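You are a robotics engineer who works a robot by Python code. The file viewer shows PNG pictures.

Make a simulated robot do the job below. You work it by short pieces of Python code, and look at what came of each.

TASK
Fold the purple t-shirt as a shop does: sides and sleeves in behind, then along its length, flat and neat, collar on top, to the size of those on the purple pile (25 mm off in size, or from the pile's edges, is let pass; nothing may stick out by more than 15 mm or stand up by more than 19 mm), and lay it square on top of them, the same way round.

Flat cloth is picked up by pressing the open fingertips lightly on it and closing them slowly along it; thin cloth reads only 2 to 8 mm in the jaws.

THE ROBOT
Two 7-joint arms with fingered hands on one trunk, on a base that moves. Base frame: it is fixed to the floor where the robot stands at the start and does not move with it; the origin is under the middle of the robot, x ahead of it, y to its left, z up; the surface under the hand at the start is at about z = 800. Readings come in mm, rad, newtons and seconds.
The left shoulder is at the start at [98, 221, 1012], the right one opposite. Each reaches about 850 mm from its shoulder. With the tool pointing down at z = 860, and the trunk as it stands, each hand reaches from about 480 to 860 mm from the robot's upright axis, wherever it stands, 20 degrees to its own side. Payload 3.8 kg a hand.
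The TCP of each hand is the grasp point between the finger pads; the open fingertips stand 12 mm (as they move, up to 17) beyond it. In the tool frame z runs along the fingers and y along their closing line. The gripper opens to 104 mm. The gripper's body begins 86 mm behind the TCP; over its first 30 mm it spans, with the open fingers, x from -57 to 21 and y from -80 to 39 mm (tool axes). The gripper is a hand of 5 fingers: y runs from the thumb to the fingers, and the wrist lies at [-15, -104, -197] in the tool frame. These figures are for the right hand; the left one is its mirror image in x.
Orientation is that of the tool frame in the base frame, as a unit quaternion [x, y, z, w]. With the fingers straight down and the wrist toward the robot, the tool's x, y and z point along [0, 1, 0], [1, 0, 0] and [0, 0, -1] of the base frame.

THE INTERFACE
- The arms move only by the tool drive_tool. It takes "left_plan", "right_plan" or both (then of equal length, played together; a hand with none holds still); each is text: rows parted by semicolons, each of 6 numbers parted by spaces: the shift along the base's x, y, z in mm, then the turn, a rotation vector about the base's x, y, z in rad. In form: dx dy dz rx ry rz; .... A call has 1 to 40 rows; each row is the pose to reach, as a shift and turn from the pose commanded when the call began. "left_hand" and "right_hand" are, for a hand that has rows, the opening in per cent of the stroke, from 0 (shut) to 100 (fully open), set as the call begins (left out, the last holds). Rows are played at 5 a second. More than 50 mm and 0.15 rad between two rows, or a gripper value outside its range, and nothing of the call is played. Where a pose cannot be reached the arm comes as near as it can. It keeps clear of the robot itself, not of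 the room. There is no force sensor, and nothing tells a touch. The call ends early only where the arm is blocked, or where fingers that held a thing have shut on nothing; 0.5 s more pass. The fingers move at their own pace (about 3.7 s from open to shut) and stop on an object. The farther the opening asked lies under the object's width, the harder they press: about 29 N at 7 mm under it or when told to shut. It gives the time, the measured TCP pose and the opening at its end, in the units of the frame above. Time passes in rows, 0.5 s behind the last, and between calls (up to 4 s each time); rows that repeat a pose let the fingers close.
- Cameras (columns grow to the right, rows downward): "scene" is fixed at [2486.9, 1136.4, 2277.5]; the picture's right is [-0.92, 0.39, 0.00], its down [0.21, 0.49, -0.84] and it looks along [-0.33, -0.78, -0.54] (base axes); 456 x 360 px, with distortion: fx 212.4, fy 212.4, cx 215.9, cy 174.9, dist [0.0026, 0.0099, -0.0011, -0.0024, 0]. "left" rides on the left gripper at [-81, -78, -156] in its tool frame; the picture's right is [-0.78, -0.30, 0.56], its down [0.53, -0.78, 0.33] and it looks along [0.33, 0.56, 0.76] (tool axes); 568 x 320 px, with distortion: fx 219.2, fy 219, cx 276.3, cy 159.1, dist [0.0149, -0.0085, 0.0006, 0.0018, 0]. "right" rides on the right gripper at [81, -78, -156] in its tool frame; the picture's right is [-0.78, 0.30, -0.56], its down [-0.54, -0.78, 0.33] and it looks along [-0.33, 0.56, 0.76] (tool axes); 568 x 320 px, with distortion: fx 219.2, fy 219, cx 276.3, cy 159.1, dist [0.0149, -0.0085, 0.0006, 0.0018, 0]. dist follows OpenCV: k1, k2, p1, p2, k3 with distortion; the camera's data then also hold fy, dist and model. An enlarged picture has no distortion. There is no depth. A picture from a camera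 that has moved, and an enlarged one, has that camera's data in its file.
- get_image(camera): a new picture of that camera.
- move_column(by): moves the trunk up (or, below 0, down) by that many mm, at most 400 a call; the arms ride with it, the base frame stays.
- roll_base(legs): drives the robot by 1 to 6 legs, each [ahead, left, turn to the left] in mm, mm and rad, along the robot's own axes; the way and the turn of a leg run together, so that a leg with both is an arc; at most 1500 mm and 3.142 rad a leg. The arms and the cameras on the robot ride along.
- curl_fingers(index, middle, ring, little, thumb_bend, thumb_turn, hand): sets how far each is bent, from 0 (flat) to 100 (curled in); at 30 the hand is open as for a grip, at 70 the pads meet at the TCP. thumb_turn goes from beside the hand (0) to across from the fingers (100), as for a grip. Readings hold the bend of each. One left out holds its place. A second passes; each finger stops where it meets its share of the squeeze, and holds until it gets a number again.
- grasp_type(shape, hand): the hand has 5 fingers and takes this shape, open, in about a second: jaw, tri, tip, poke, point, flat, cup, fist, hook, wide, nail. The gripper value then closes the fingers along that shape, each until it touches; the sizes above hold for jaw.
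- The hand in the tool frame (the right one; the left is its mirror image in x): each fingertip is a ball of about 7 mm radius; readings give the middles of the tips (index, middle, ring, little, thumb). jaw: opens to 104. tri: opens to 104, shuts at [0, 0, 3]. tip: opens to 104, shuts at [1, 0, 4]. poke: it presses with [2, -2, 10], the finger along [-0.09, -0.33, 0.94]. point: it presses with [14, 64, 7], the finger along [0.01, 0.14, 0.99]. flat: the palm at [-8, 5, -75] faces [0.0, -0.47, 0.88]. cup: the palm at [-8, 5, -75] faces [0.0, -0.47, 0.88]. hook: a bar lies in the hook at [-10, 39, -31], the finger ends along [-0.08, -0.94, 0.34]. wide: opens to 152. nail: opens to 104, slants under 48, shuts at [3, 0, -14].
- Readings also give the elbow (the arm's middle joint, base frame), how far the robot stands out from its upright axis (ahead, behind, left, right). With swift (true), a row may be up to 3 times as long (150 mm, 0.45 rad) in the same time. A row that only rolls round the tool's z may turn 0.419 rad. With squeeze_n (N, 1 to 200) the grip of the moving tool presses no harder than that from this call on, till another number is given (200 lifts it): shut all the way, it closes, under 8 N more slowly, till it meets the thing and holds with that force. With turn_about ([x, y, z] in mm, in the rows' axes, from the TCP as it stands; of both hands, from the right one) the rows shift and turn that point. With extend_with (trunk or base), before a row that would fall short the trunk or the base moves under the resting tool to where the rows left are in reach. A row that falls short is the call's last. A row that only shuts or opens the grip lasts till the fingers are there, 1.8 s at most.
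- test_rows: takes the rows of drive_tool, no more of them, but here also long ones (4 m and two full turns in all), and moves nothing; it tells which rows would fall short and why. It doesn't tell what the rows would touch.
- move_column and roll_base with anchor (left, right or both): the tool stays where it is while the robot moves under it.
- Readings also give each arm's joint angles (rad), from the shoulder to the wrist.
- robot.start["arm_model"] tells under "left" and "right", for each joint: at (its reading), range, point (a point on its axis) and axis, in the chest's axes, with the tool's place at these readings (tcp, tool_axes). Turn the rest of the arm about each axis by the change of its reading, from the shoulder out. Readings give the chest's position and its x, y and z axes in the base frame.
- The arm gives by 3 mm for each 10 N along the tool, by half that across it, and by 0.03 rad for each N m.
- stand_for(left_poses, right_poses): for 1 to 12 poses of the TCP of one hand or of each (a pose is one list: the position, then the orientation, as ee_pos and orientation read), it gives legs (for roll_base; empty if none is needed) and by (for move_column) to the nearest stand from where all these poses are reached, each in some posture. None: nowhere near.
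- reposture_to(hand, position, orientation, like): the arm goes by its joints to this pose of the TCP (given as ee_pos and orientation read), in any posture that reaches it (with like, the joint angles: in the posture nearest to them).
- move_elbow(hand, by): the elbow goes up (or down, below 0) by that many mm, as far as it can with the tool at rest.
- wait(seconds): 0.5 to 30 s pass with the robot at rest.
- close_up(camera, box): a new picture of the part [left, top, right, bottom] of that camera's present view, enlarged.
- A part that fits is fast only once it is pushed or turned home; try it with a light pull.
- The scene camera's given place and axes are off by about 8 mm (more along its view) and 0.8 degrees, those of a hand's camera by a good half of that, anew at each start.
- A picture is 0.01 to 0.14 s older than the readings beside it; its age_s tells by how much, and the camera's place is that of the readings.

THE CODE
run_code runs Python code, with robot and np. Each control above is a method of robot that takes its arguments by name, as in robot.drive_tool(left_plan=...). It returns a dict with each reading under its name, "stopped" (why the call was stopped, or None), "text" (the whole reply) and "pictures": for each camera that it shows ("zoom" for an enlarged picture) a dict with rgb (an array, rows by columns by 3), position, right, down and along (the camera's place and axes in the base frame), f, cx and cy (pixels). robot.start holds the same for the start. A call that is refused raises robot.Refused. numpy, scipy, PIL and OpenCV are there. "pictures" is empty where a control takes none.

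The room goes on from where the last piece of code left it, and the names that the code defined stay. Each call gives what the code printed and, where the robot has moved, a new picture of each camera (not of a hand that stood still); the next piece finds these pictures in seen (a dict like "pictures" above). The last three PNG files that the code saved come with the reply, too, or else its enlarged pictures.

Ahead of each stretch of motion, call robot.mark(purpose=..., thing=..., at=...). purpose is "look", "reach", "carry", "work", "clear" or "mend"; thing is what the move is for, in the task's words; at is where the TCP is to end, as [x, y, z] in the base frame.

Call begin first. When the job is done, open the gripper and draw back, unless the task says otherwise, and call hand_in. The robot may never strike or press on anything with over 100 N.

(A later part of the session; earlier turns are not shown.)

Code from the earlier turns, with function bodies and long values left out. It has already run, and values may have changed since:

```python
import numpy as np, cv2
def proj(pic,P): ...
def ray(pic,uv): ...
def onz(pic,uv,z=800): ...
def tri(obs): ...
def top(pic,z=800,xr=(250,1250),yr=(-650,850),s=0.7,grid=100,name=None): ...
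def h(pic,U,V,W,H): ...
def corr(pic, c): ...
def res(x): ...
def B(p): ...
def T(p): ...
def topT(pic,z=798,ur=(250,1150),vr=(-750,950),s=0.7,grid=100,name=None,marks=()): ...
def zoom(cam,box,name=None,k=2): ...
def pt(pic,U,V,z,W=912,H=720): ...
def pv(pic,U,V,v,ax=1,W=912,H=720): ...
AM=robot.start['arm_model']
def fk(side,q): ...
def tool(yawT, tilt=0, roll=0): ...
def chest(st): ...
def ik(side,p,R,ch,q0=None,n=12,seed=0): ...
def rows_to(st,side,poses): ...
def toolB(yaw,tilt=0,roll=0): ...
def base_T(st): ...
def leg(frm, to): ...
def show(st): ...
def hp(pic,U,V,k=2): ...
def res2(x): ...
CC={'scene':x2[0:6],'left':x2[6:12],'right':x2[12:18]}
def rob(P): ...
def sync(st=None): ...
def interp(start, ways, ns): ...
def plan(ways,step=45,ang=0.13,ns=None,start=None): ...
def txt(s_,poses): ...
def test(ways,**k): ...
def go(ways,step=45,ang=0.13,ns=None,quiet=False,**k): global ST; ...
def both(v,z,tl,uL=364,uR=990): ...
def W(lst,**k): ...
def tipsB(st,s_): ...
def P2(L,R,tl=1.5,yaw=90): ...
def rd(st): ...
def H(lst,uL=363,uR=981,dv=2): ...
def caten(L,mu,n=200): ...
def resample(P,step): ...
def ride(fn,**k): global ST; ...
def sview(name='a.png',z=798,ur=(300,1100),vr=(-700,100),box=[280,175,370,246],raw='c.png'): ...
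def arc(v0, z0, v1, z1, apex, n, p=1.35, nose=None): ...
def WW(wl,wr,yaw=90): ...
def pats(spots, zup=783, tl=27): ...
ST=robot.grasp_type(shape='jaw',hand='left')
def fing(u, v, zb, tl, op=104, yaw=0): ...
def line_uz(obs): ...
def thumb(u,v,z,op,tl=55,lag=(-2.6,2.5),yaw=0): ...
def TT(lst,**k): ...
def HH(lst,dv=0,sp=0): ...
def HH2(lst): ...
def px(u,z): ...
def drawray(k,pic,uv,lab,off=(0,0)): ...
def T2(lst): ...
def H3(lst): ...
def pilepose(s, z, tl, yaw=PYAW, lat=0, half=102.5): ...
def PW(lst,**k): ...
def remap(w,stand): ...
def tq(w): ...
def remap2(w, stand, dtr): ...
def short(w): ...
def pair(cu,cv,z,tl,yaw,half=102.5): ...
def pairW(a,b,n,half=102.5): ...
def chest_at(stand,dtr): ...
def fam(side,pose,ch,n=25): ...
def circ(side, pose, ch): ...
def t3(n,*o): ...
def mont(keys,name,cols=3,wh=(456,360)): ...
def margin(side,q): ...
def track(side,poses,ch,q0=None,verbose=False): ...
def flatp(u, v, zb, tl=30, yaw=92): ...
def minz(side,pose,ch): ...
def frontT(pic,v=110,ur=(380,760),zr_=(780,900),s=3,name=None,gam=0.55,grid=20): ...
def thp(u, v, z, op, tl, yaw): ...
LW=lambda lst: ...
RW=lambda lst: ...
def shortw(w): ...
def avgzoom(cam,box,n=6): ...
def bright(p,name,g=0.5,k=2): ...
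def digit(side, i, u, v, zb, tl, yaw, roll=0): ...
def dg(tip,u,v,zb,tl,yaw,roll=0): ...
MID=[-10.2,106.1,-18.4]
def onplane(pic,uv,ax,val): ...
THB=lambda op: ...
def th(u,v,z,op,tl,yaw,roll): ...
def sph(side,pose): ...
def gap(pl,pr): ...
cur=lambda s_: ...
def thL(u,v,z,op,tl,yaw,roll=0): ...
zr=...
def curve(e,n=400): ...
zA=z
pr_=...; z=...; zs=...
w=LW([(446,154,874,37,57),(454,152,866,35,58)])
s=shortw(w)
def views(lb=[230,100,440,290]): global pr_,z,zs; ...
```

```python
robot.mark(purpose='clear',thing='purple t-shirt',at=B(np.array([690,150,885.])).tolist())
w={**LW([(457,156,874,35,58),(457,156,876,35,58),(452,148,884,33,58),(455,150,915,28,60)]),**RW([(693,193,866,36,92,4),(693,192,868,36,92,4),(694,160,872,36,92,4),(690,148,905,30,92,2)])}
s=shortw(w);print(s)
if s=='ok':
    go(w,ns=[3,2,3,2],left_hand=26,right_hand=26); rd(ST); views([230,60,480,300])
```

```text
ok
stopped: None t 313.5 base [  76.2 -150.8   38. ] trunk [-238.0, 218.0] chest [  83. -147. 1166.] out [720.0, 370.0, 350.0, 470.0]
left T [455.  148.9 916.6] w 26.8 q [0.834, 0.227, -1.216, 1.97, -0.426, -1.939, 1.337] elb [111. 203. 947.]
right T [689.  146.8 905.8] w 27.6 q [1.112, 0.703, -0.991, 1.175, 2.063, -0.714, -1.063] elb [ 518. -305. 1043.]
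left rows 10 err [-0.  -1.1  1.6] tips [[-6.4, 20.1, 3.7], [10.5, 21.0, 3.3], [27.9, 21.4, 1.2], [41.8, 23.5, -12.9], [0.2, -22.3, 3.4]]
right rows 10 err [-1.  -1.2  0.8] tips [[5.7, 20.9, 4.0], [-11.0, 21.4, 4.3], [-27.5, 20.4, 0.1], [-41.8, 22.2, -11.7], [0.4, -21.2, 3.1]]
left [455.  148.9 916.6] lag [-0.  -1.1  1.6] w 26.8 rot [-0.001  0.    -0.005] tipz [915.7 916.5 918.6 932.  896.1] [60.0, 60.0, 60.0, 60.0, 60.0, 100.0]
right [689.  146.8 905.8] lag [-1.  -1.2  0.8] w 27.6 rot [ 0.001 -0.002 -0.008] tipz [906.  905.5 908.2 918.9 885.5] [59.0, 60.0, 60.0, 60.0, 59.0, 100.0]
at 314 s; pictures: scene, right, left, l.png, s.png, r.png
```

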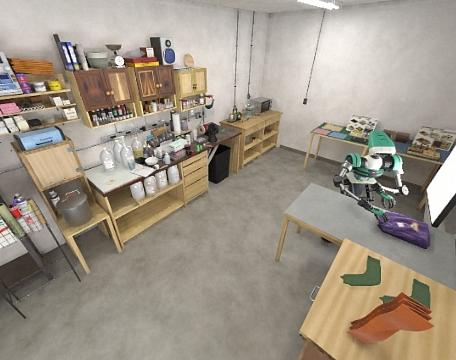

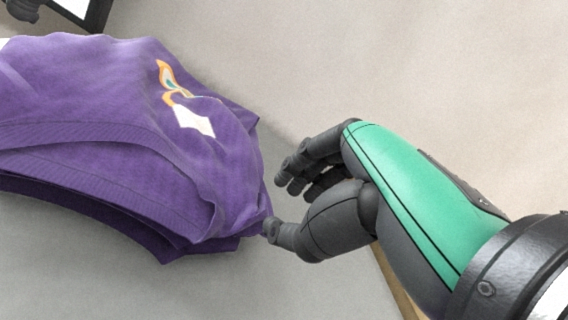

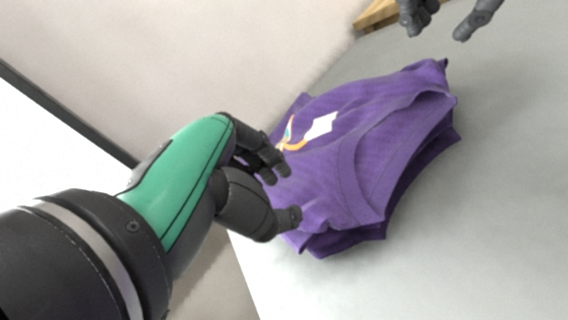

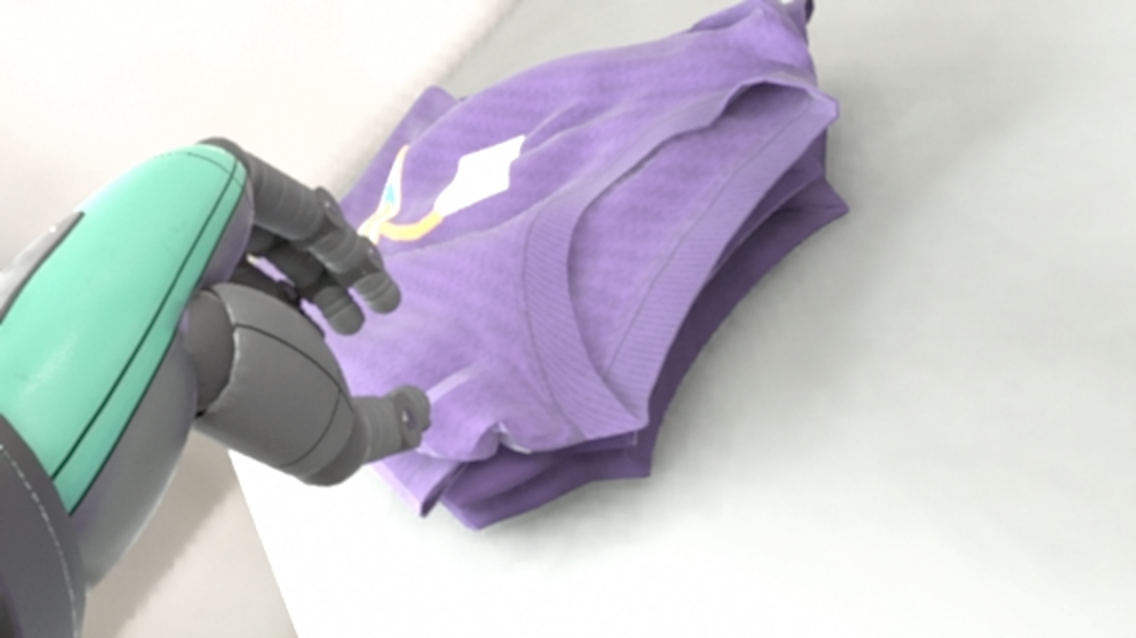

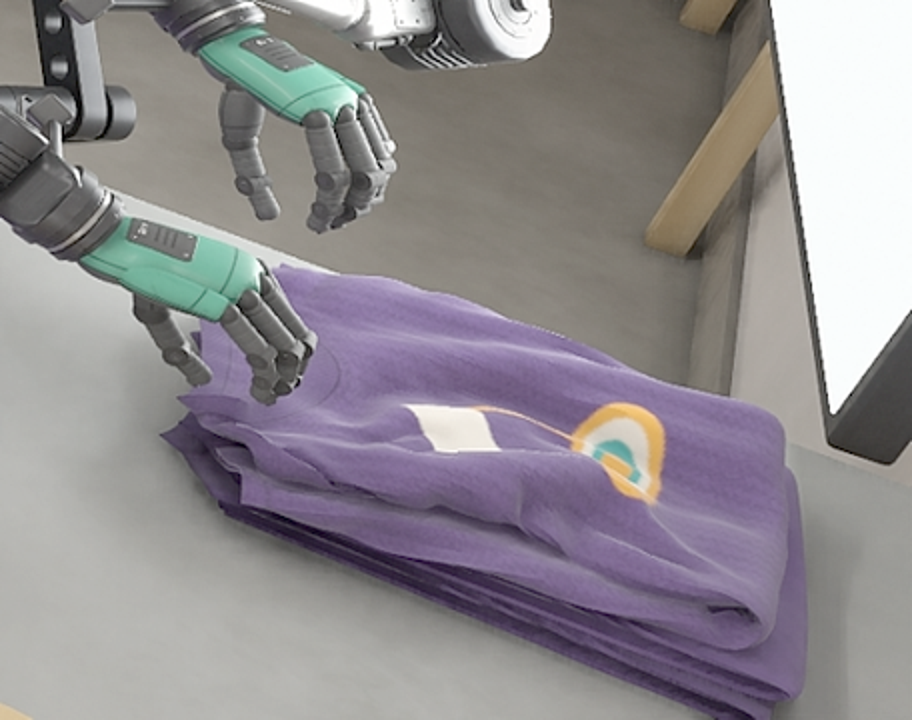

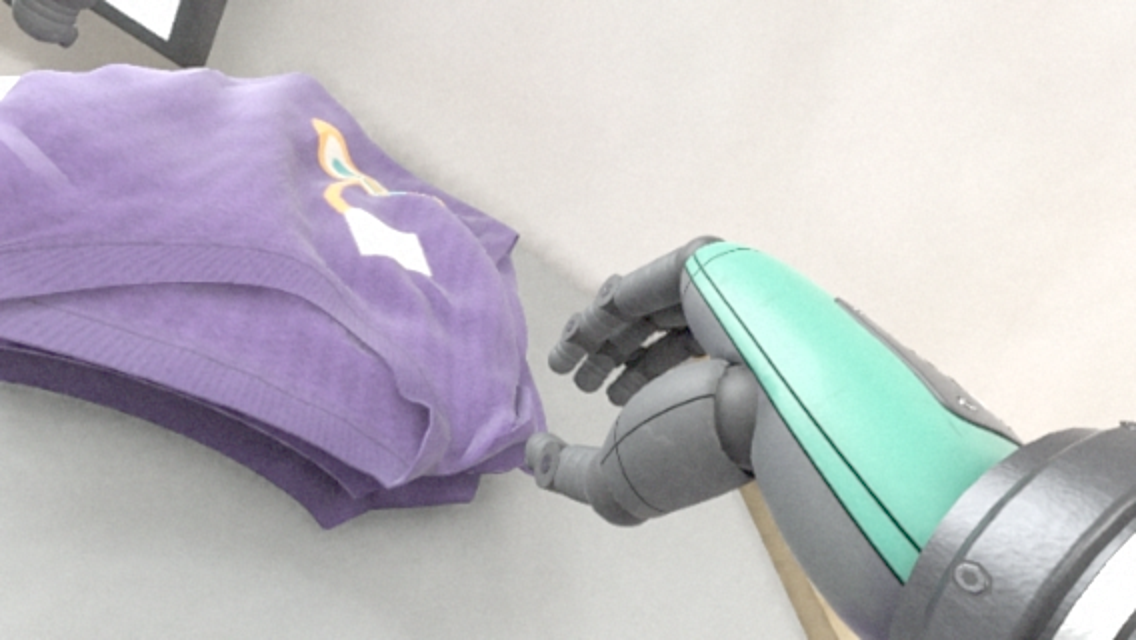

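```python
zL=avgzoom('left',[260,30,490,280],6); bright(zL,'l.png',0.8,k=2)
zR=avgzoom('right',[130,90,330,280],8); bright(zR,'r.png',0.6,k=2)
zS=avgzoom('scene',[374,205,434,252],10); bright(zS,'s.png',0.6,k=2)
print(zL['rgb'].shape,zR['rgb'].shape,zS['rgb'].shape)
```

```text
(319, 568, 3) (319, 568, 3) (360, 456, 3)
at 314 s; pictures: l.png, r.png, s.png
```

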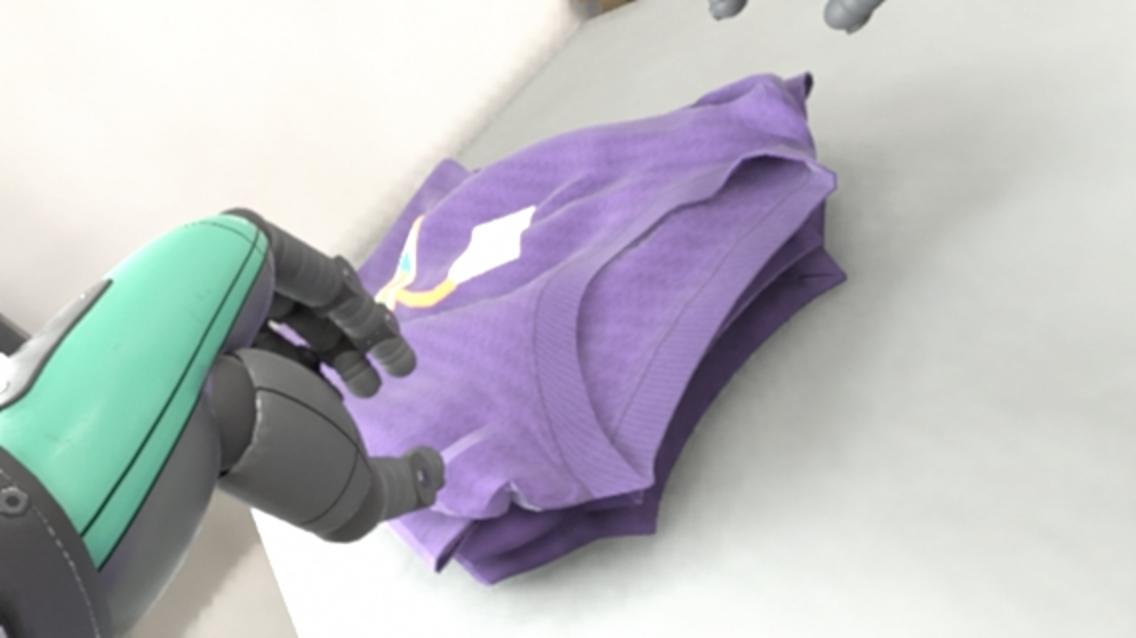

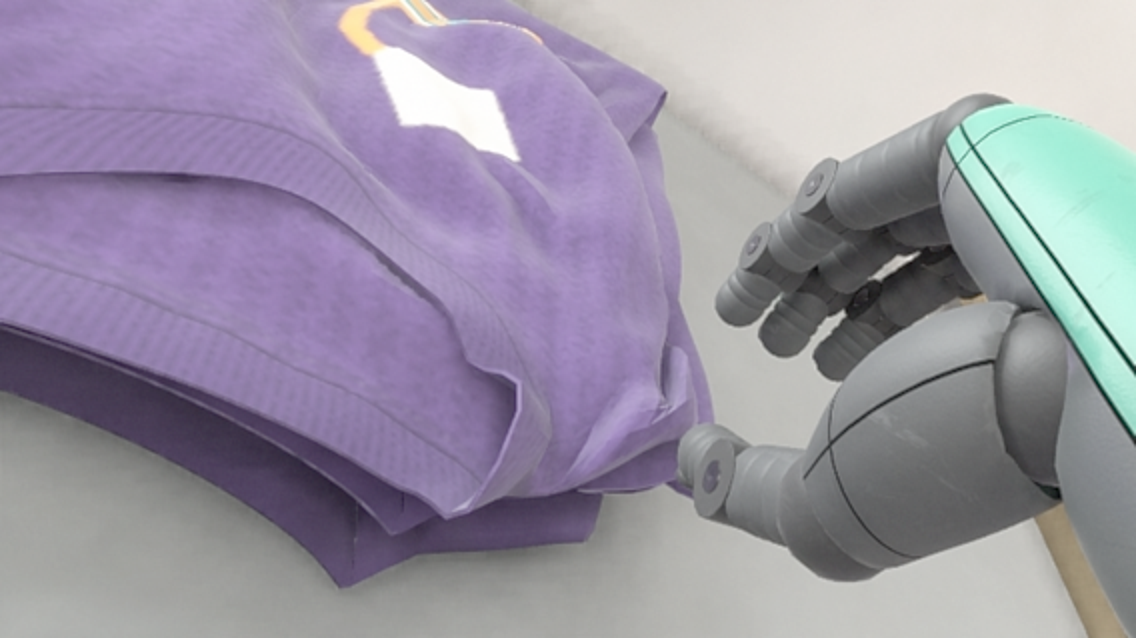

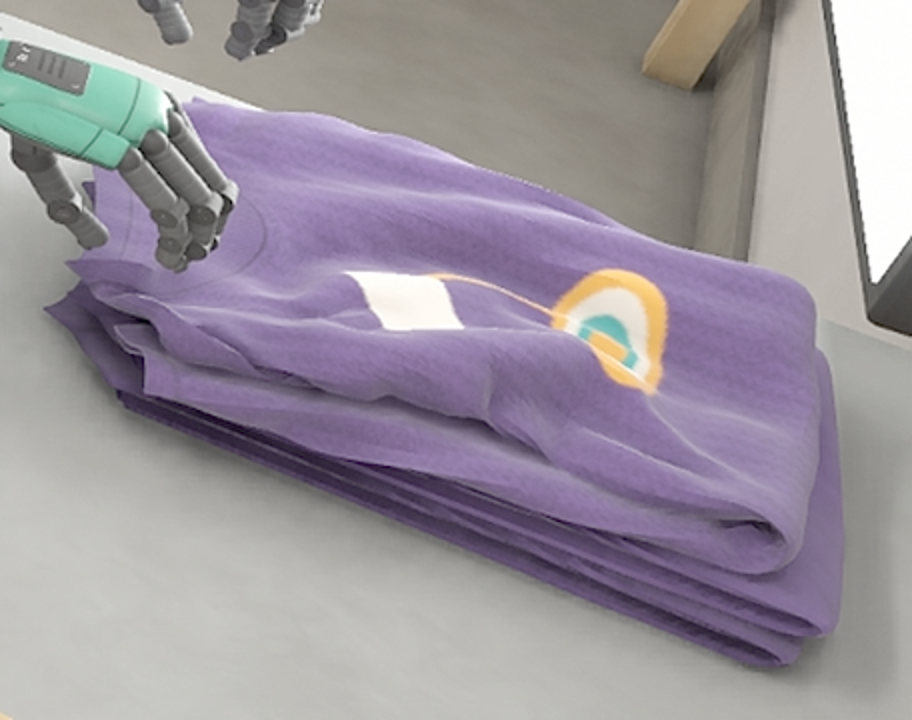

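```python
def tt(n,L=None,R=None,S=None):
    o=[(p,a) for p,a in ((zL,L),(zR,R),(zS,S)) if a is not None]
    if L and R and S:
        t3(n+' LS',o[0],o[2]);t3(n+' RS',o[1],o[2]);t3(n+' LR',o[0],o[1])
    else: t3(n,*o)
tt('far tip',(836,180),(445,517),(65,263))
tt('low pile far tip',(846,277),(343,587),(44,308))
tt('d string',(448,278),(375,55),(440,278))
tt('d nearcollar',(520,257),(400,124),(343,272))
tt('d farcollar',(535,207),(520,160),(388,330))
tt('d farnose',(473,228),(492,90),(465,330))
tt('far hem',(810,73),None,(145,392))
tt('far hem top',(810,73),None,(143,352))
tt('nose far top',(447,159),(666,92),(770,520))
tt('near hem',(440,572),None,(193,98))
tt('low pile far sh',None,(587,540),(120,405))
```

```text
far tip LS [652. 126. 846.] [4.5 4.5]
far tip RS [646. 123. 838.] [0.2 0.2]
far tip LR [643. 120. 851.] [5.3 5.3]
low pile far tip LS [640. 128. 800.] [4.2 4.2]
low pile far tip RS [637. 125. 795.] [0.4 0.4]
low pile far tip LR [636. 125. 804.] [5. 5.]
d string LS [549. 289. 866.] [3.3 3.3]
d string RS [542. 287. 854.] [4.5 4.5]
d string LR [546. 280. 863.] [9.5 9.5]
d nearcollar LS [576. 246. 863.] [3.1 3.1]
d nearcollar RS [571. 245. 855.] [1.4 1.4]
d nearcollar LR [573. 241. 863.] [5.8 5.8]
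d farcollar LS [617. 272. 864.] [3.3 3.3]
d farcollar RS [612. 271. 856.] [1.5 1.5]
d farcollar LR [613. 267. 863.] [6.1 6.1]
d farnose LS [591. 305. 868.] [5. 5.]
d farnose RS [586. 303. 859.] [1.2 1.2]
d farnose LR [587. 301. 867.] [7.4 7.4]
far hem [738. 181. 843.] [5.6 5.6]
far hem top [721. 171. 855.] [3.2 3.2]
nose far top LS [667. 440. 874.] [2.1 2.1]
nose far top RS [660. 440. 862.] [3.7 3.7]
nose far top LR [660. 425. 872.] [8. 8.]
near hem [425. 157. 845.] [2.9 2.9]
low pile far sh [702. 173. 797.] [1.2 1.2]
at 314 s; pictures: none, as the robot has not moved
```

```python
zR2=avgzoom('right',[200,200,300,260],10); bright(zR2,'r.png',0.5,k=2)
zS2=avgzoom('scene',[377,220,397,236],12); bright(zS2,'s.png',0.5,k=2)
zL2=avgzoom('left',[410,45,470,100],8); bright(zL2,'l.png',0.7,k=2)
t3('flap inner',(zR,(578,490)),(zS,(113,326)))
t3('far hem RS',(zR,(692,497)),(zS,(145,392)))
```

```text
flap inner [680. 155. 833.] [0.2 0.2]
far hem RS [724. 179. 829.] [0.4 0.4]
at 314 s; pictures: r.png, s.png, l.png
```

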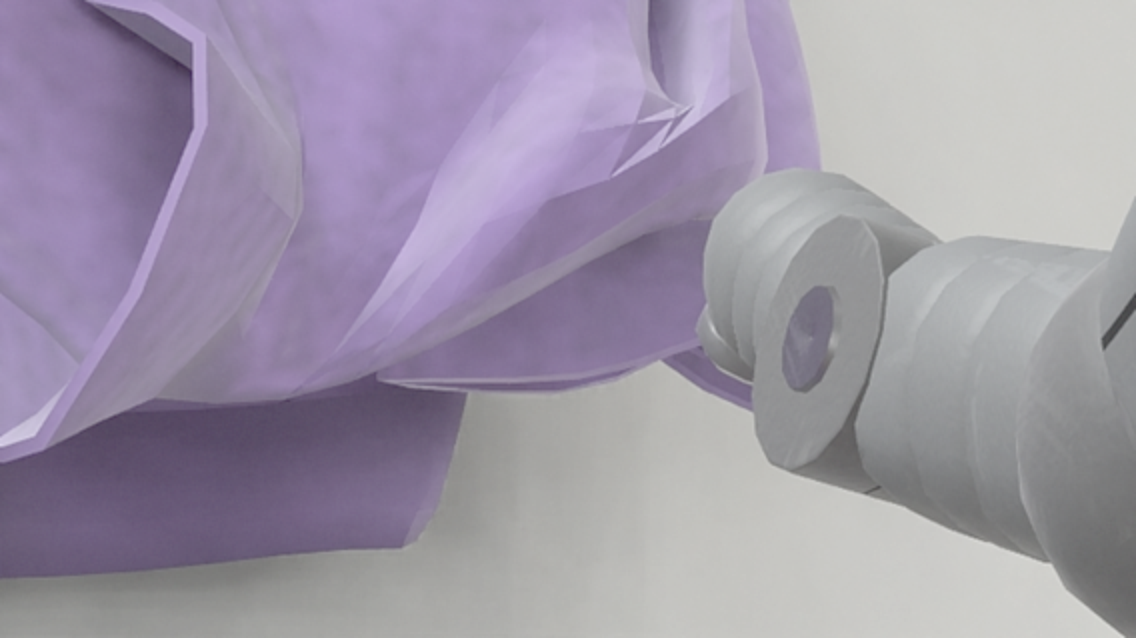

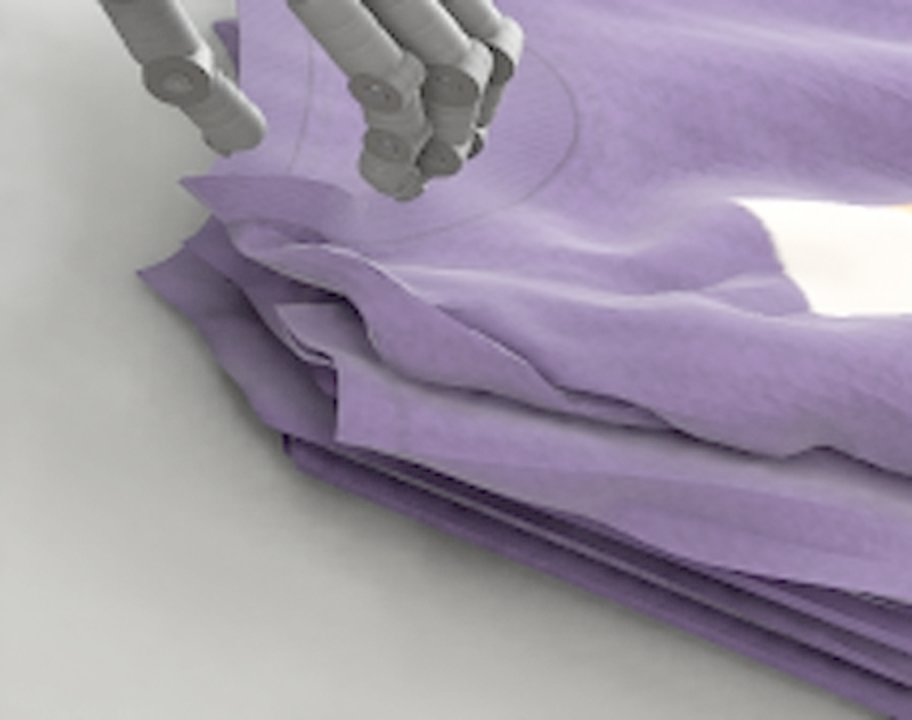

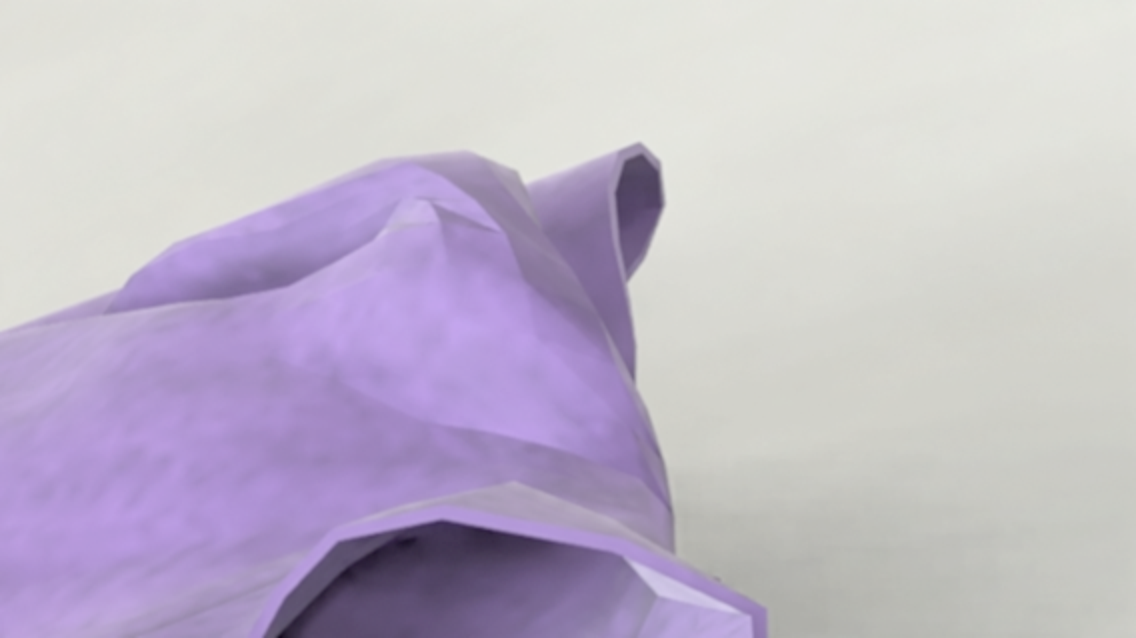

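```python
print('chest edge');
for a in [(160,335),(200,358),(250,380),(315,388),(390,400),(440,415),(490,422),(550,465),(650,493),(730,518)]: print(a,onplane(zS,hp(0,*a),2,842).round(0))
print('hem fold')
for a in [(145,392),(220,412),(300,450),(400,470),(500,497),(580,522),(650,547),(750,573)]: print(a,onplane(zS,hp(0,*a),2,832).round(0))
print('pile corner',onplane(zS,hp(0,822,635),2,815).round(0),onplane(zS,hp(0,830,622),2,828).round(0))
for yaw in (92,105,115,125):
    print(yaw,shortw(RW([dg(MID,705,178,836,19,yaw),dg(MID,655,190,834,19,yaw)])))
print(ST['right_joint angles'],AM['right']['range'])
```

```text
chest edge
(160, 335) [683. 175. 842.]
(200, 358) [689. 196. 842.]
(250, 380) [691. 220. 842.]
(315, 388) [673. 249. 842.]
(390, 400) [656. 282. 842.]
(440, 415) [651. 305. 842.]
(490, 422) [638. 327. 842.]
(550, 465) [655. 355. 842.]
(650, 493) [644. 399. 842.]
(730, 518) [637. 433. 842.]
hem fold
(145, 392) [728. 178. 832.]
(220, 412) [717. 213. 832.]
(300, 450) [721. 251. 832.]
(400, 470) [702. 295. 832.]
(500, 497) [689. 339. 832.]
(580, 522) [681. 374. 832.]
(650, 547) [678. 405. 832.]
(750, 573) [664. 447. 832.]
pile corner [668. 484. 815.] [673. 482. 828.]
92 ok
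105 ok
115 right hand would fall short: row 1, 2 (row 1: the arm is stretched; short by 39.0 mm and 0.122 rad; another posture of the arm reaches the last pose; with extend_with the
125 right hand would fall short: row 1, 2 (row 1: the arm is stretched; short by 70.0 mm and 0.279 rad; the last pose is in reach with the trunk moved by -150.0 mm; with exte
[1.112, 0.703, -0.991, 1.175, 2.063, -0.714, -1.063] [[-1.15192, 2.96706], [-0.40143, 2.56563], [-2.56563, 2.56563], [0.03491, 2.51327], [-2.86234, 2.86234], [-2.00713, 2.00713], [-3.00197, 3.00197]]
at 314 s; pictures: scene
```

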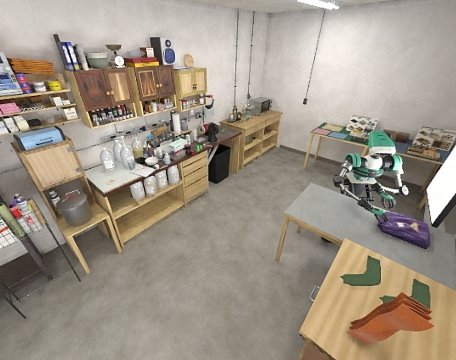

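```python
robot.mark(purpose='mend',thing='purple t-shirt, far hem corner',at=B(np.array([715,80,800.])).tolist())
ride(robot.grasp_type,shape='flat',hand='right'); print(ST['right_fingertips'])
FT=np.array(ST['right_fingertips'])
for roll in (-12,0,12):
    p=dg(FT[0],690,172,832,17,103,roll); R=tool(p[4],p[3],p[5])
    print(roll,np.round(p,1)); print((np.array(p[:3])+T(FT@R.T)).round(0).tolist(), shortw(RW([p])))
```

```text
stopped: None t 314.4 base [  76.2 -150.8   38. ] trunk [-238.0, 218.0] chest [  83. -147. 1166.] out [750.0, 370.0, 350.0, 470.0]
left T [455.  148.9 916.5] w 26.8 q [0.834, 0.227, -1.216, 1.97, -0.426, -1.939, 1.337] elb [111. 203. 947.]
right T [689.2 146.6 906.1] w 96.0 q [1.112, 0.703, -0.991, 1.176, 2.063, -0.714, -1.063] elb [ 518. -305. 1043.]
[]
[[11.3, 94.2, -22.3], [-11.1, 102.7, -17.2], [-32.1, 92.9, -19.3], [-53.9, 70.0, -29.9], [45.3, 53.3, -45.6]]
-12 [724.3  93.3 792.8  17.  103.  -12. ]
[[690.0, 172.0, 839.0], [711.0, 185.0, 841.0], [733.0, 179.0, 844.0], [757.0, 157.0, 852.0], [663.0, 121.0, 842.0]] ok
0 [719.8  93.1 790.1  17.  103.    0. ]
[[690.0, 172.0, 839.0], [710.0, 186.0, 837.0], [732.0, 181.0, 836.0], [759.0, 162.0, 839.0], [667.0, 120.0, 849.0]] ok
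12 [714.9  92.6 788.4  17.  103.   12. ]
[[690.0, 172.0, 839.0], [708.0, 187.0, 832.0], [730.0, 184.0, 827.0], [758.0, 166.0, 826.0], [673.0, 119.0, 856.0]] right hand would fall short: row 1 (row 1: the arm is stretched; short by 28.0 mm and 0.087 rad; the last pose is in reach with the trunk moved by -100.0 mm; with extend_
at 314 s; pictures: scene, right
```

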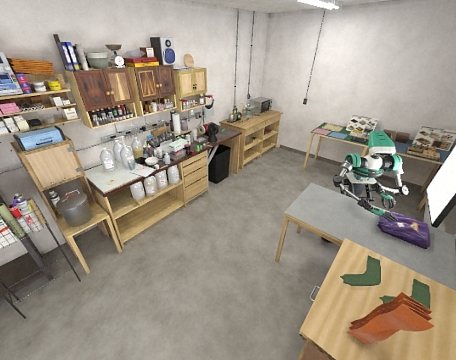

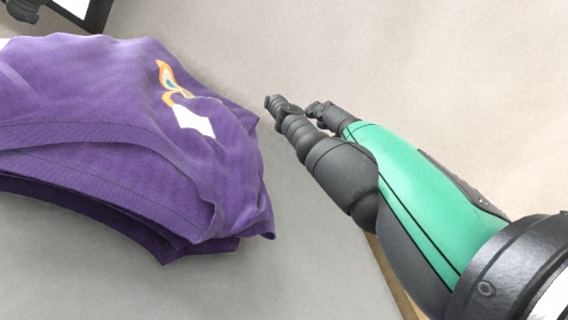

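```python
zR3=avgzoom('right',[195,185,295,260],10); bright(zR3,'r.png',0.5,k=2)
zS3=avgzoom('scene',[377,220,397,236],12); bright(zS3,'s.png',0.5,k=2)
```

```text
at 314 s; pictures: r.png, s.png
```

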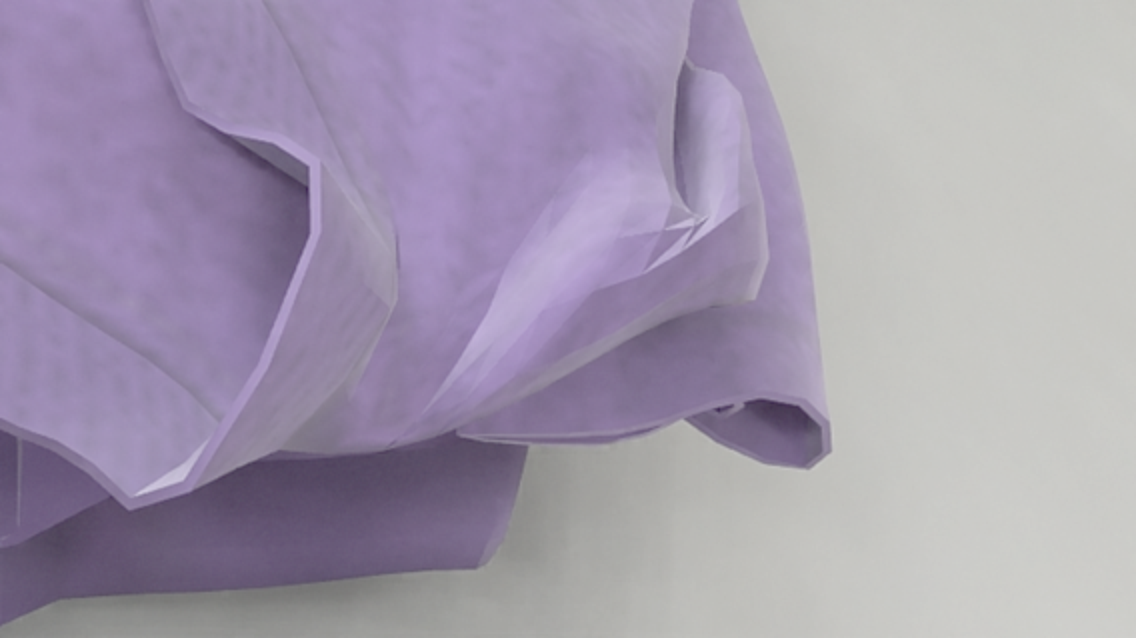

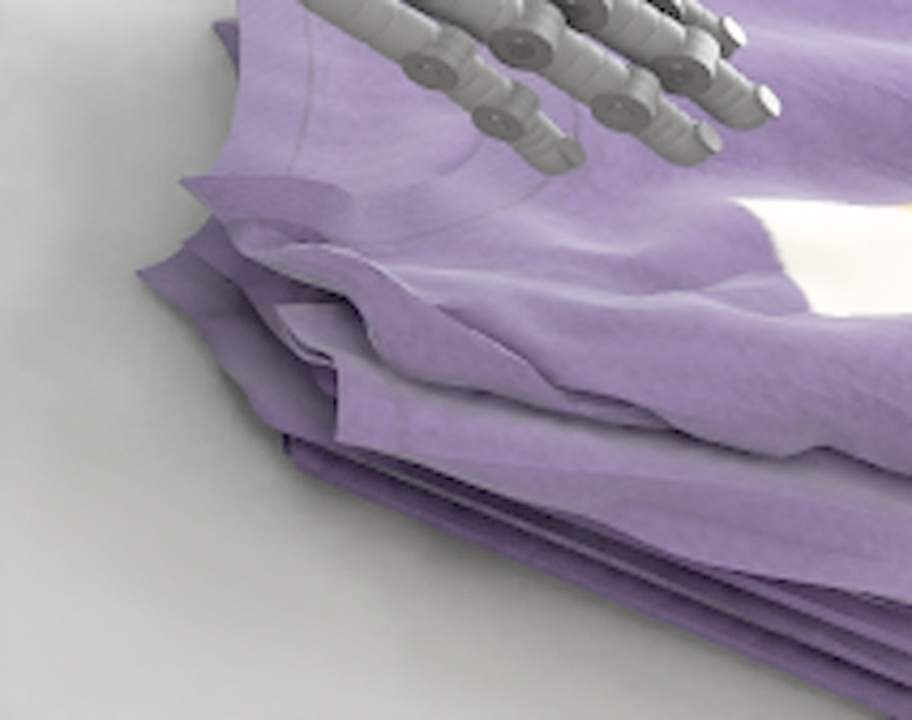

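```python
t3('loop',(zR3,(825,455)),(zS3,(340,440)))
t3('flapc',(zR3,(460,435)),(zS3,(275,305)))
t3('sh corner',(zR3,(755,300)),(zS3,(385,365)))
t3('apex',(zR3,(700,218)),(zS3,(365,255)))
t3('ctip',(zR3,(131,510)),(zS3,(180,180)))
t3('lowpile sh',(zR3,(482,568)),(zS3,(288,455)))
for n,a,zz_ in [('inner fold',(742,405),832),('sh edge1',(560,385),843),('sh edge2',(670,320),843),('hem edge',(620,440),832),('hemfold',(800,200),833),('hemfold',(740,0),833)]: print(n,onplane(zR3,hp(0,*a),2,zz_).round(0))
print(T(zR3['position']))
```

```text
loop [732. 179. 835.] [0.4 0.4]
flapc [680. 154. 833.] [0.1 0.1]
sh corner [709. 181. 849.] [0.5 0.5]
apex [688. 166. 868.] [0.2 0.2]
ctip [646. 123. 839.] [0.4 0.4]
lowpile sh [702. 171. 798.] [2.2 2.2]
inner fold [719. 183. 832.]
sh edge1 [687. 159. 843.]
sh edge2 [700. 178. 843.]
hem edge [702. 167. 832.]
hemfold [726. 228. 833.]
hemfold [711. 270. 833.]
[ 612.6579   -1.3343 1000.4093]
at 314 s; pictures: none, as the robot has not moved
```

```python
print(ST['right_bend'])
ride(robot.curl_fingers,thumb_bend=70,hand='right'); print(ST['right_fingertips'],ST['right_bend'])
FT=np.array(ST['right_fingertips'])
for tl,roll in ((17,-12),(20,-10),(22,-8)):
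    p=dg(FT[0],700,176,831,tl,103,roll); R=tool(p[4],p[3],p[5])
    print(roll,np.round(p,1)); print((np.array(p[:3])+T(FT@R.T)).round(0).tolist(), shortw(RW([p])), 'wrist',(np.array(p[:3])+T(R@np.array([-15,-104,-197]))).round(0))
zs=avgzoom('scene',[366,190,416,240],6); bright(zs,'s.png',0.6,k=2)
```

```text
[2.0, 2.0, 4.0, 10.0, 33.0, 10.0]
stopped: None t 315.7 base [  76.2 -150.8   38. ] trunk [-238.0, 218.0] chest [  83. -147. 1166.] out [750.0, 370.0, 350.0, 470.0]
left T [455.  148.9 916.5] w 26.8 q [0.834, 0.227, -1.216, 1.97, -0.426, -1.939, 1.337] elb [111. 203. 947.]
right T [689.2 146.6 905.9] w 59.0 q [1.112, 0.703, -0.991, 1.176, 2.063, -0.714, -1.063] elb [ 518. -305. 1043.]
[]
[[11.6, 96.0, -24.6], [-10.9, 105.7, -19.1], [-33.3, 97.9, -23.5], [-54.8, 76.8, -35.8], [59.8, 45.0, -46.8]] [0.0, 0.0, 0.0, 0.0, 33.0, 10.0]
-12 [735.3  96.4 789.2  17.  103.  -12. ]
[[700.0, 176.0, 838.0], [720.0, 190.0, 840.0], [743.0, 185.0, 846.0], [767.0, 165.0, 856.0], [661.0, 114.0, 834.0]] ok wrist [745. -62. 946.]
-10 [733.9  99.  784.3  20.  103.  -10. ]
[[700.0, 176.0, 838.0], [720.0, 191.0, 840.0], [743.0, 185.0, 845.0], [768.0, 165.0, 853.0], [662.0, 113.0, 833.0]] ok wrist [752. -66. 933.]
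-8 [732.6 100.9 780.9  22.  103.   -8. ]
[[700.0, 176.0, 838.0], [720.0, 191.0, 839.0], [744.0, 186.0, 843.0], [768.0, 166.0, 850.0], [662.0, 113.0, 833.0]] ok wrist [759. -68. 925.]
at 316 s; pictures: scene, right, s.png
```

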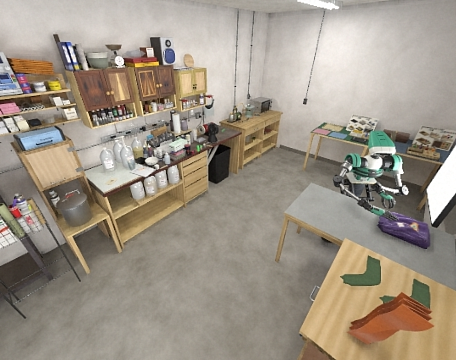

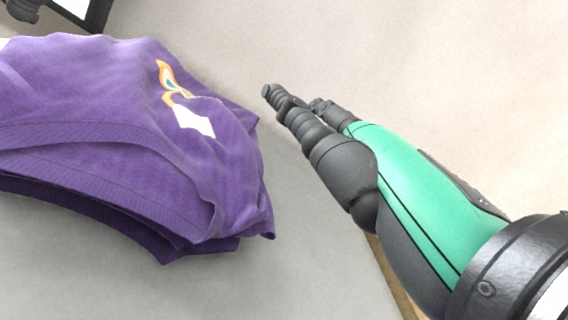

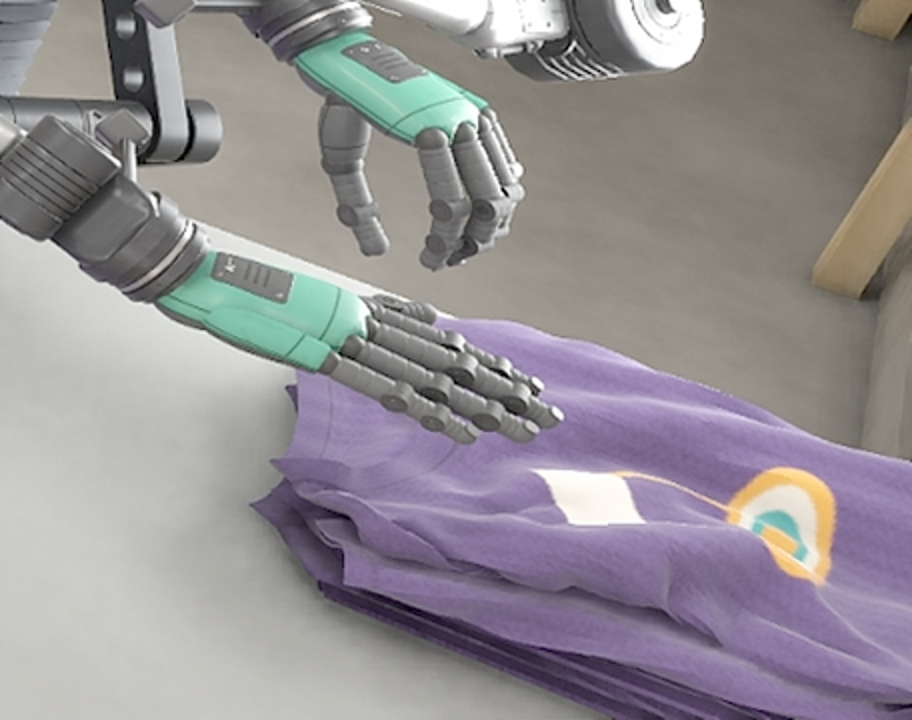

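```python
def match(pa,pts,pb,cv):
    c=curve(np.array(cv,float),120)
    for uv in pts:
        best=min(((np.max(tri([(pb,hp(0,*a)),(pa,hp(0,*uv))])[1]),tuple(a)) for a in c))
        t3(str(uv)+str(np.round(best[1])),(pb,best[1]),(pa,uv))
match(zR3,[(280,455),(380,450),(450,432),(520,405),(600,355),(680,315),(755,300)],zS3,[(180,180),(215,215),(240,255),(300,278),(345,295),(365,320),(385,365)])
print()
match(zR3,[(470,437),(560,443),(620,440),(690,418),(750,396),(800,402)],zS3,[(275,305),(292,338),(312,352),(335,362),(338,400),(340,440)])
```

```text
(280, 455)[224. 229.] [659. 137. 837.] [0. 0.]
(380, 450)[241. 255.] [669. 143. 838.] [0.1 0.1]
(450, 432)[255. 261.] [675. 146. 842.] [0. 0.]
(520, 405)[273. 268.] [681. 150. 846.] [0.1 0.1]
(600, 355)[307. 281.] [687. 158. 851.] [0. 0.]
(680, 315)[337. 292.] [694. 164. 856.] [0.1 0.1]
(755, 300)[367. 325.] [704. 173. 857.] [0. 0.]

(470, 437)[275. 305.] [681. 154. 834.] [0.2 0.2]
(560, 443)[275. 305.] [690. 154. 840.] [0. 0.]
(620, 440)[340. 439.] [709. 180. 818.] [0. 0.]
(690, 418)[338. 400.] [711. 175. 832.] [0. 0.]
(750, 396)[335. 363.] [712. 170. 845.] [0. 0.]
(800, 402)[334. 362.] [717. 170. 849.] [0. 0.]
at 316 s; pictures: none, as the robot has not moved
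```

```python
I=FT[0]
def fi(u,v,zb,tl=20,yaw=105,roll=-13): return dg(I,u,v,zb,tl,yaw,roll)
def ftips(p): 
    R=tool(p[4],p[3],p[5]); return (np.array(p[:3])+T(FT@R.T)).round(0).tolist()
P=[fi(700,135,880,24,100,-6),fi(695,132,842),fi(693,146,839),fi(691,166,838)]
for p in P: print(np.round(p,0),ftips(p))
w=RW(P); s=shortw(w);print(s)
def cviews():
    global zs,zr,z
    zs=avgzoom('scene',[373,214,401,236],8); bright(zs,'s.png',0.55,k=2)
    zr=avgzoom('right',[170,60,350,200],6); bright(zr,'r.png',0.55,k=2)
    z=avgzoom('left',[370,40,500,150],5); bright(z,'l.png',0.7,k=2)
if s=='ok':
    go(w,ns=[4,3,2,3]); rd(ST); print(T(tipsB(ST,'right')).round(1)); cviews()
```

```text
[727.  60. 827.  24. 100.  -6.] [[700.0, 135.0, 887.0], [721.0, 149.0, 888.0], [744.0, 143.0, 891.0], [768.0, 122.0, 896.0], [660.0, 74.0, 882.0]]
[733.  56. 796.  20. 105. -13.] [[695.0, 132.0, 849.0], [715.0, 147.0, 852.0], [738.0, 142.0, 858.0], [762.0, 122.0, 867.0], [658.0, 69.0, 842.0]]
[731.  70. 793.  20. 105. -13.] [[693.0, 146.0, 846.0], [713.0, 161.0, 849.0], [736.0, 156.0, 855.0], [760.0, 136.0, 864.0], [656.0, 83.0, 839.0]]
[729.  90. 792.  20. 105. -13.] [[691.0, 166.0, 845.0], [711.0, 181.0, 848.0], [734.0, 176.0, 854.0], [758.0, 156.0, 863.0], [654.0, 103.0, 838.0]]
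ok
stopped: None t 318.6 base [  76.2 -150.8   38. ] trunk [-238.0, 218.0] chest [  83. -147. 1166.] out [740.0, 370.0, 350.0, 450.0]
left T [455.  149.  916.5] w 26.8 q [0.834, 0.227, -1.216, 1.97, -0.426, -1.939, 1.337] elb [111. 203. 948.]
right T [727.8  88.7 793.1] w 110.0 q [1.018, 0.644, -0.962, 0.929, 2.037, -0.808, -1.543] elb [ 506. -297. 1019.]
right rows 12 err [-0.9 -1.6  1. ] tips [[11.8, 96.0, -24.1], [-10.9, 105.7, -19.1], [-33.3, 97.9, -23.5], [-54.8, 76.8, -35.8], [94.0, 8.7, -57.8]]
left [455.  149.  916.5] lag [ 0.  -1.   1.6] w 26.8 rot [-0.001  0.    -0.005] tipz [915.6 916.4 918.5 931.9 896. ] [60.0, 60.0, 60.0, 60.0, 60.0, 100.0]
right [727.8  88.7 793.1] lag [-0.9 -1.6  1. ] w 110.0 rot [-0.003 -0.005 -0.001] tipz [838.1 841.7 847.9 856.7 821.7] [0.0, 0.0, 0.0, 0.0, 34.0, 14.0]
[[689.7 164.7 845.1]
 [709.8 179.5 848.7]
 [732.7 174.7 854.9]
 [756.8 154.7 863.7]
 [627.5  58.1 828.7]]
at 319 s; pictures: scene, right, s.png, r.png, l.png
```

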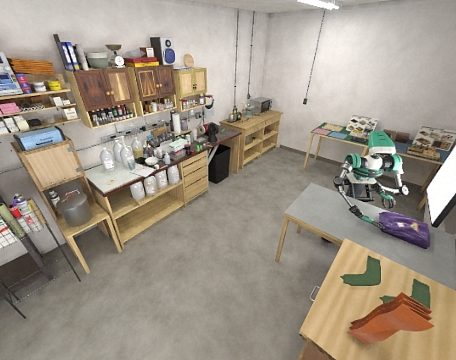

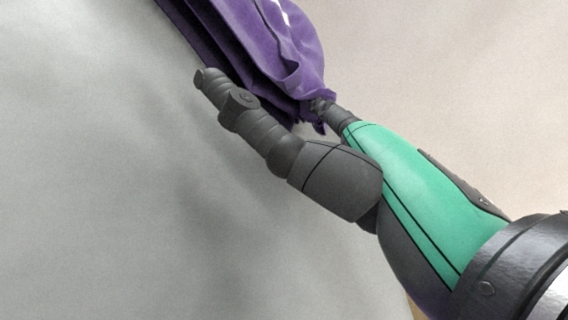

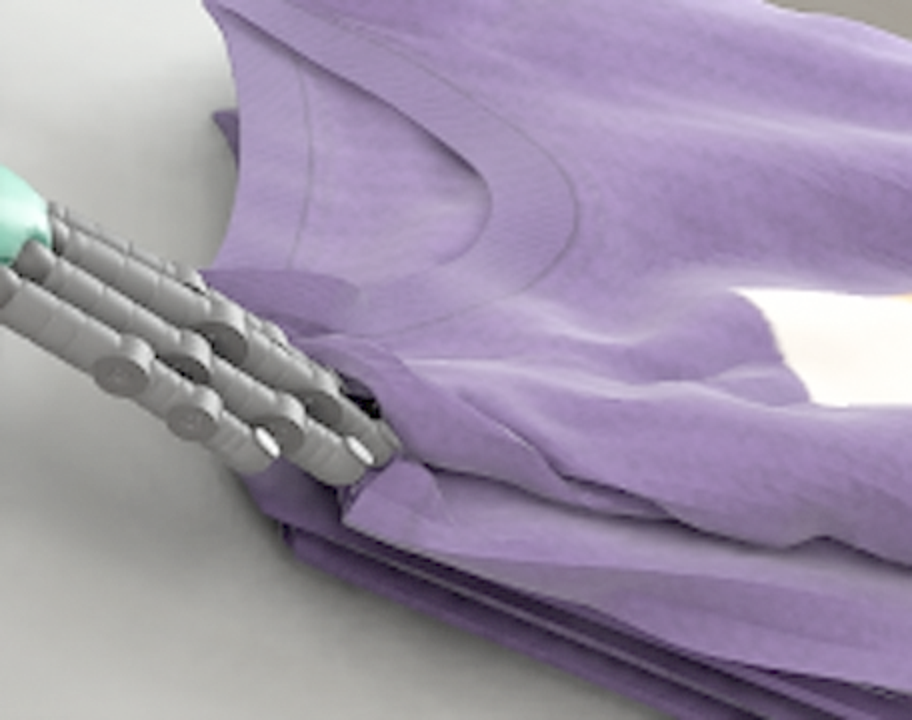

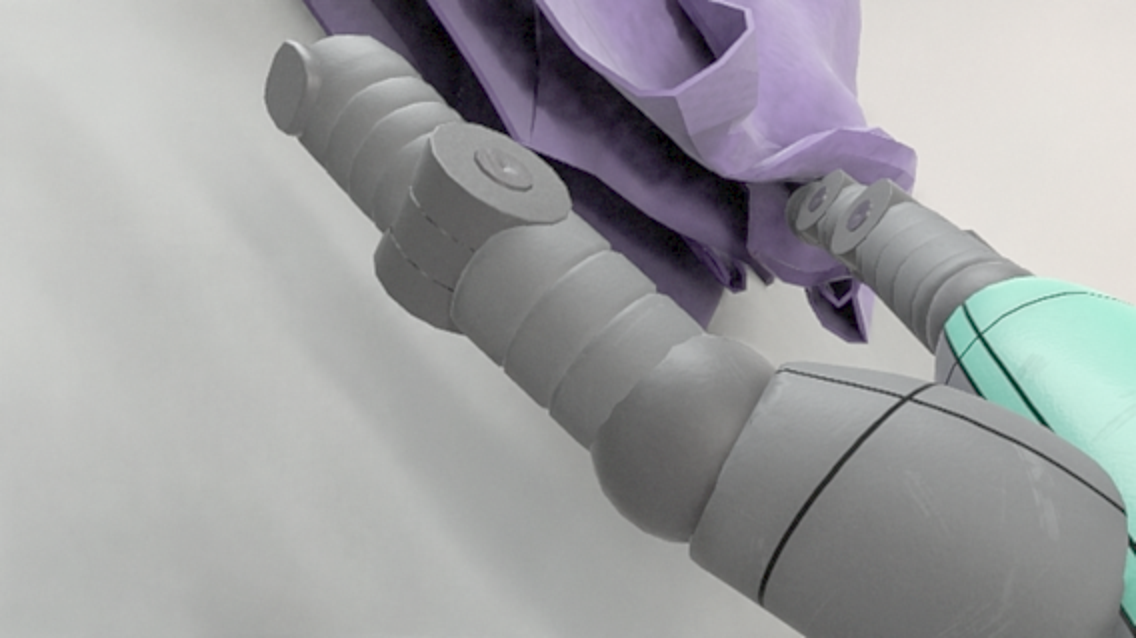

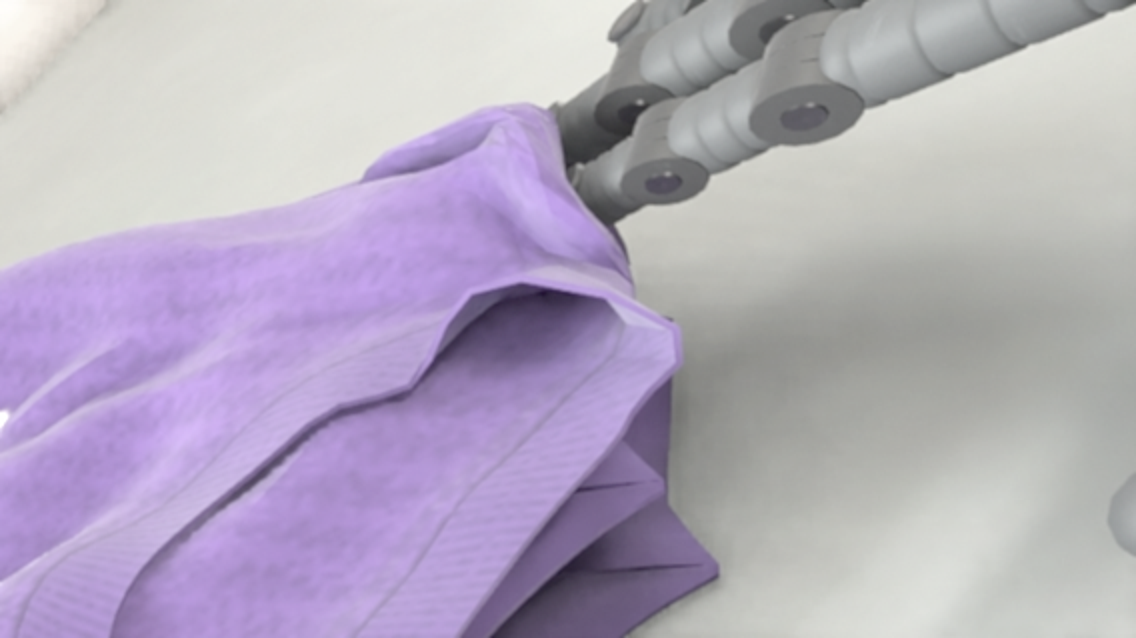

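```python
P=[fi(691,168,829),fi(669,172,829)]
w=RW(P); s=shortw(w);print(s)
if s=='ok':
    go(w,ns=[2,4]); rd(ST); print(T(tipsB(ST,'right')).round(1)); cviews()
```

```text
ok
stopped: None t 320.2 base [  76.2 -150.8   38. ] trunk [-238.0, 218.0] chest [  83. -148. 1166.] out [720.0, 370.0, 350.0, 460.0]
left T [454.9 148.8 916.6] w 26.8 q [0.834, 0.227, -1.216, 1.97, -0.426, -1.939, 1.337] elb [111. 203. 948.]
right T [705.2  94.7 784.1] w 110.3 q [0.965, 0.672, -0.969, 1.04, 2.011, -0.738, -1.489] elb [ 501. -309. 1011.]
right rows 6 err [-1.5 -1.6  1. ] tips [[10.7, 96.0, -24.9], [-11.4, 106.5, -20.6], [-33.3, 97.9, -23.5], [-54.8, 76.8, -35.8], [94.0, 8.7, -57.8]]
left [454.9 148.8 916.6] lag [-0.1 -1.2  1.7] w 26.8 rot [-0.001  0.    -0.005] tipz [915.7 916.5 918.6 932.  896.1] [60.0, 60.0, 60.0, 60.0, 60.0, 100.0]
right [705.2  94.7 784.1] lag [-1.5 -1.6  1. ] w 110.3 rot [ 0.002 -0.002 -0.005] tipz [830.5 834.9 839.3 847.9 812.8] [0.0, 0.0, 0.0, 0.0, 34.0, 14.0]
[[668.6 170.6 837.5]
 [687.9 185.6 841.9]
 [710.6 180.4 846.3]
 [734.7 160.3 854.9]
 [605.   64.3 819.8]]
at 320 s; pictures: scene, right, s.png, r.png, l.png
```

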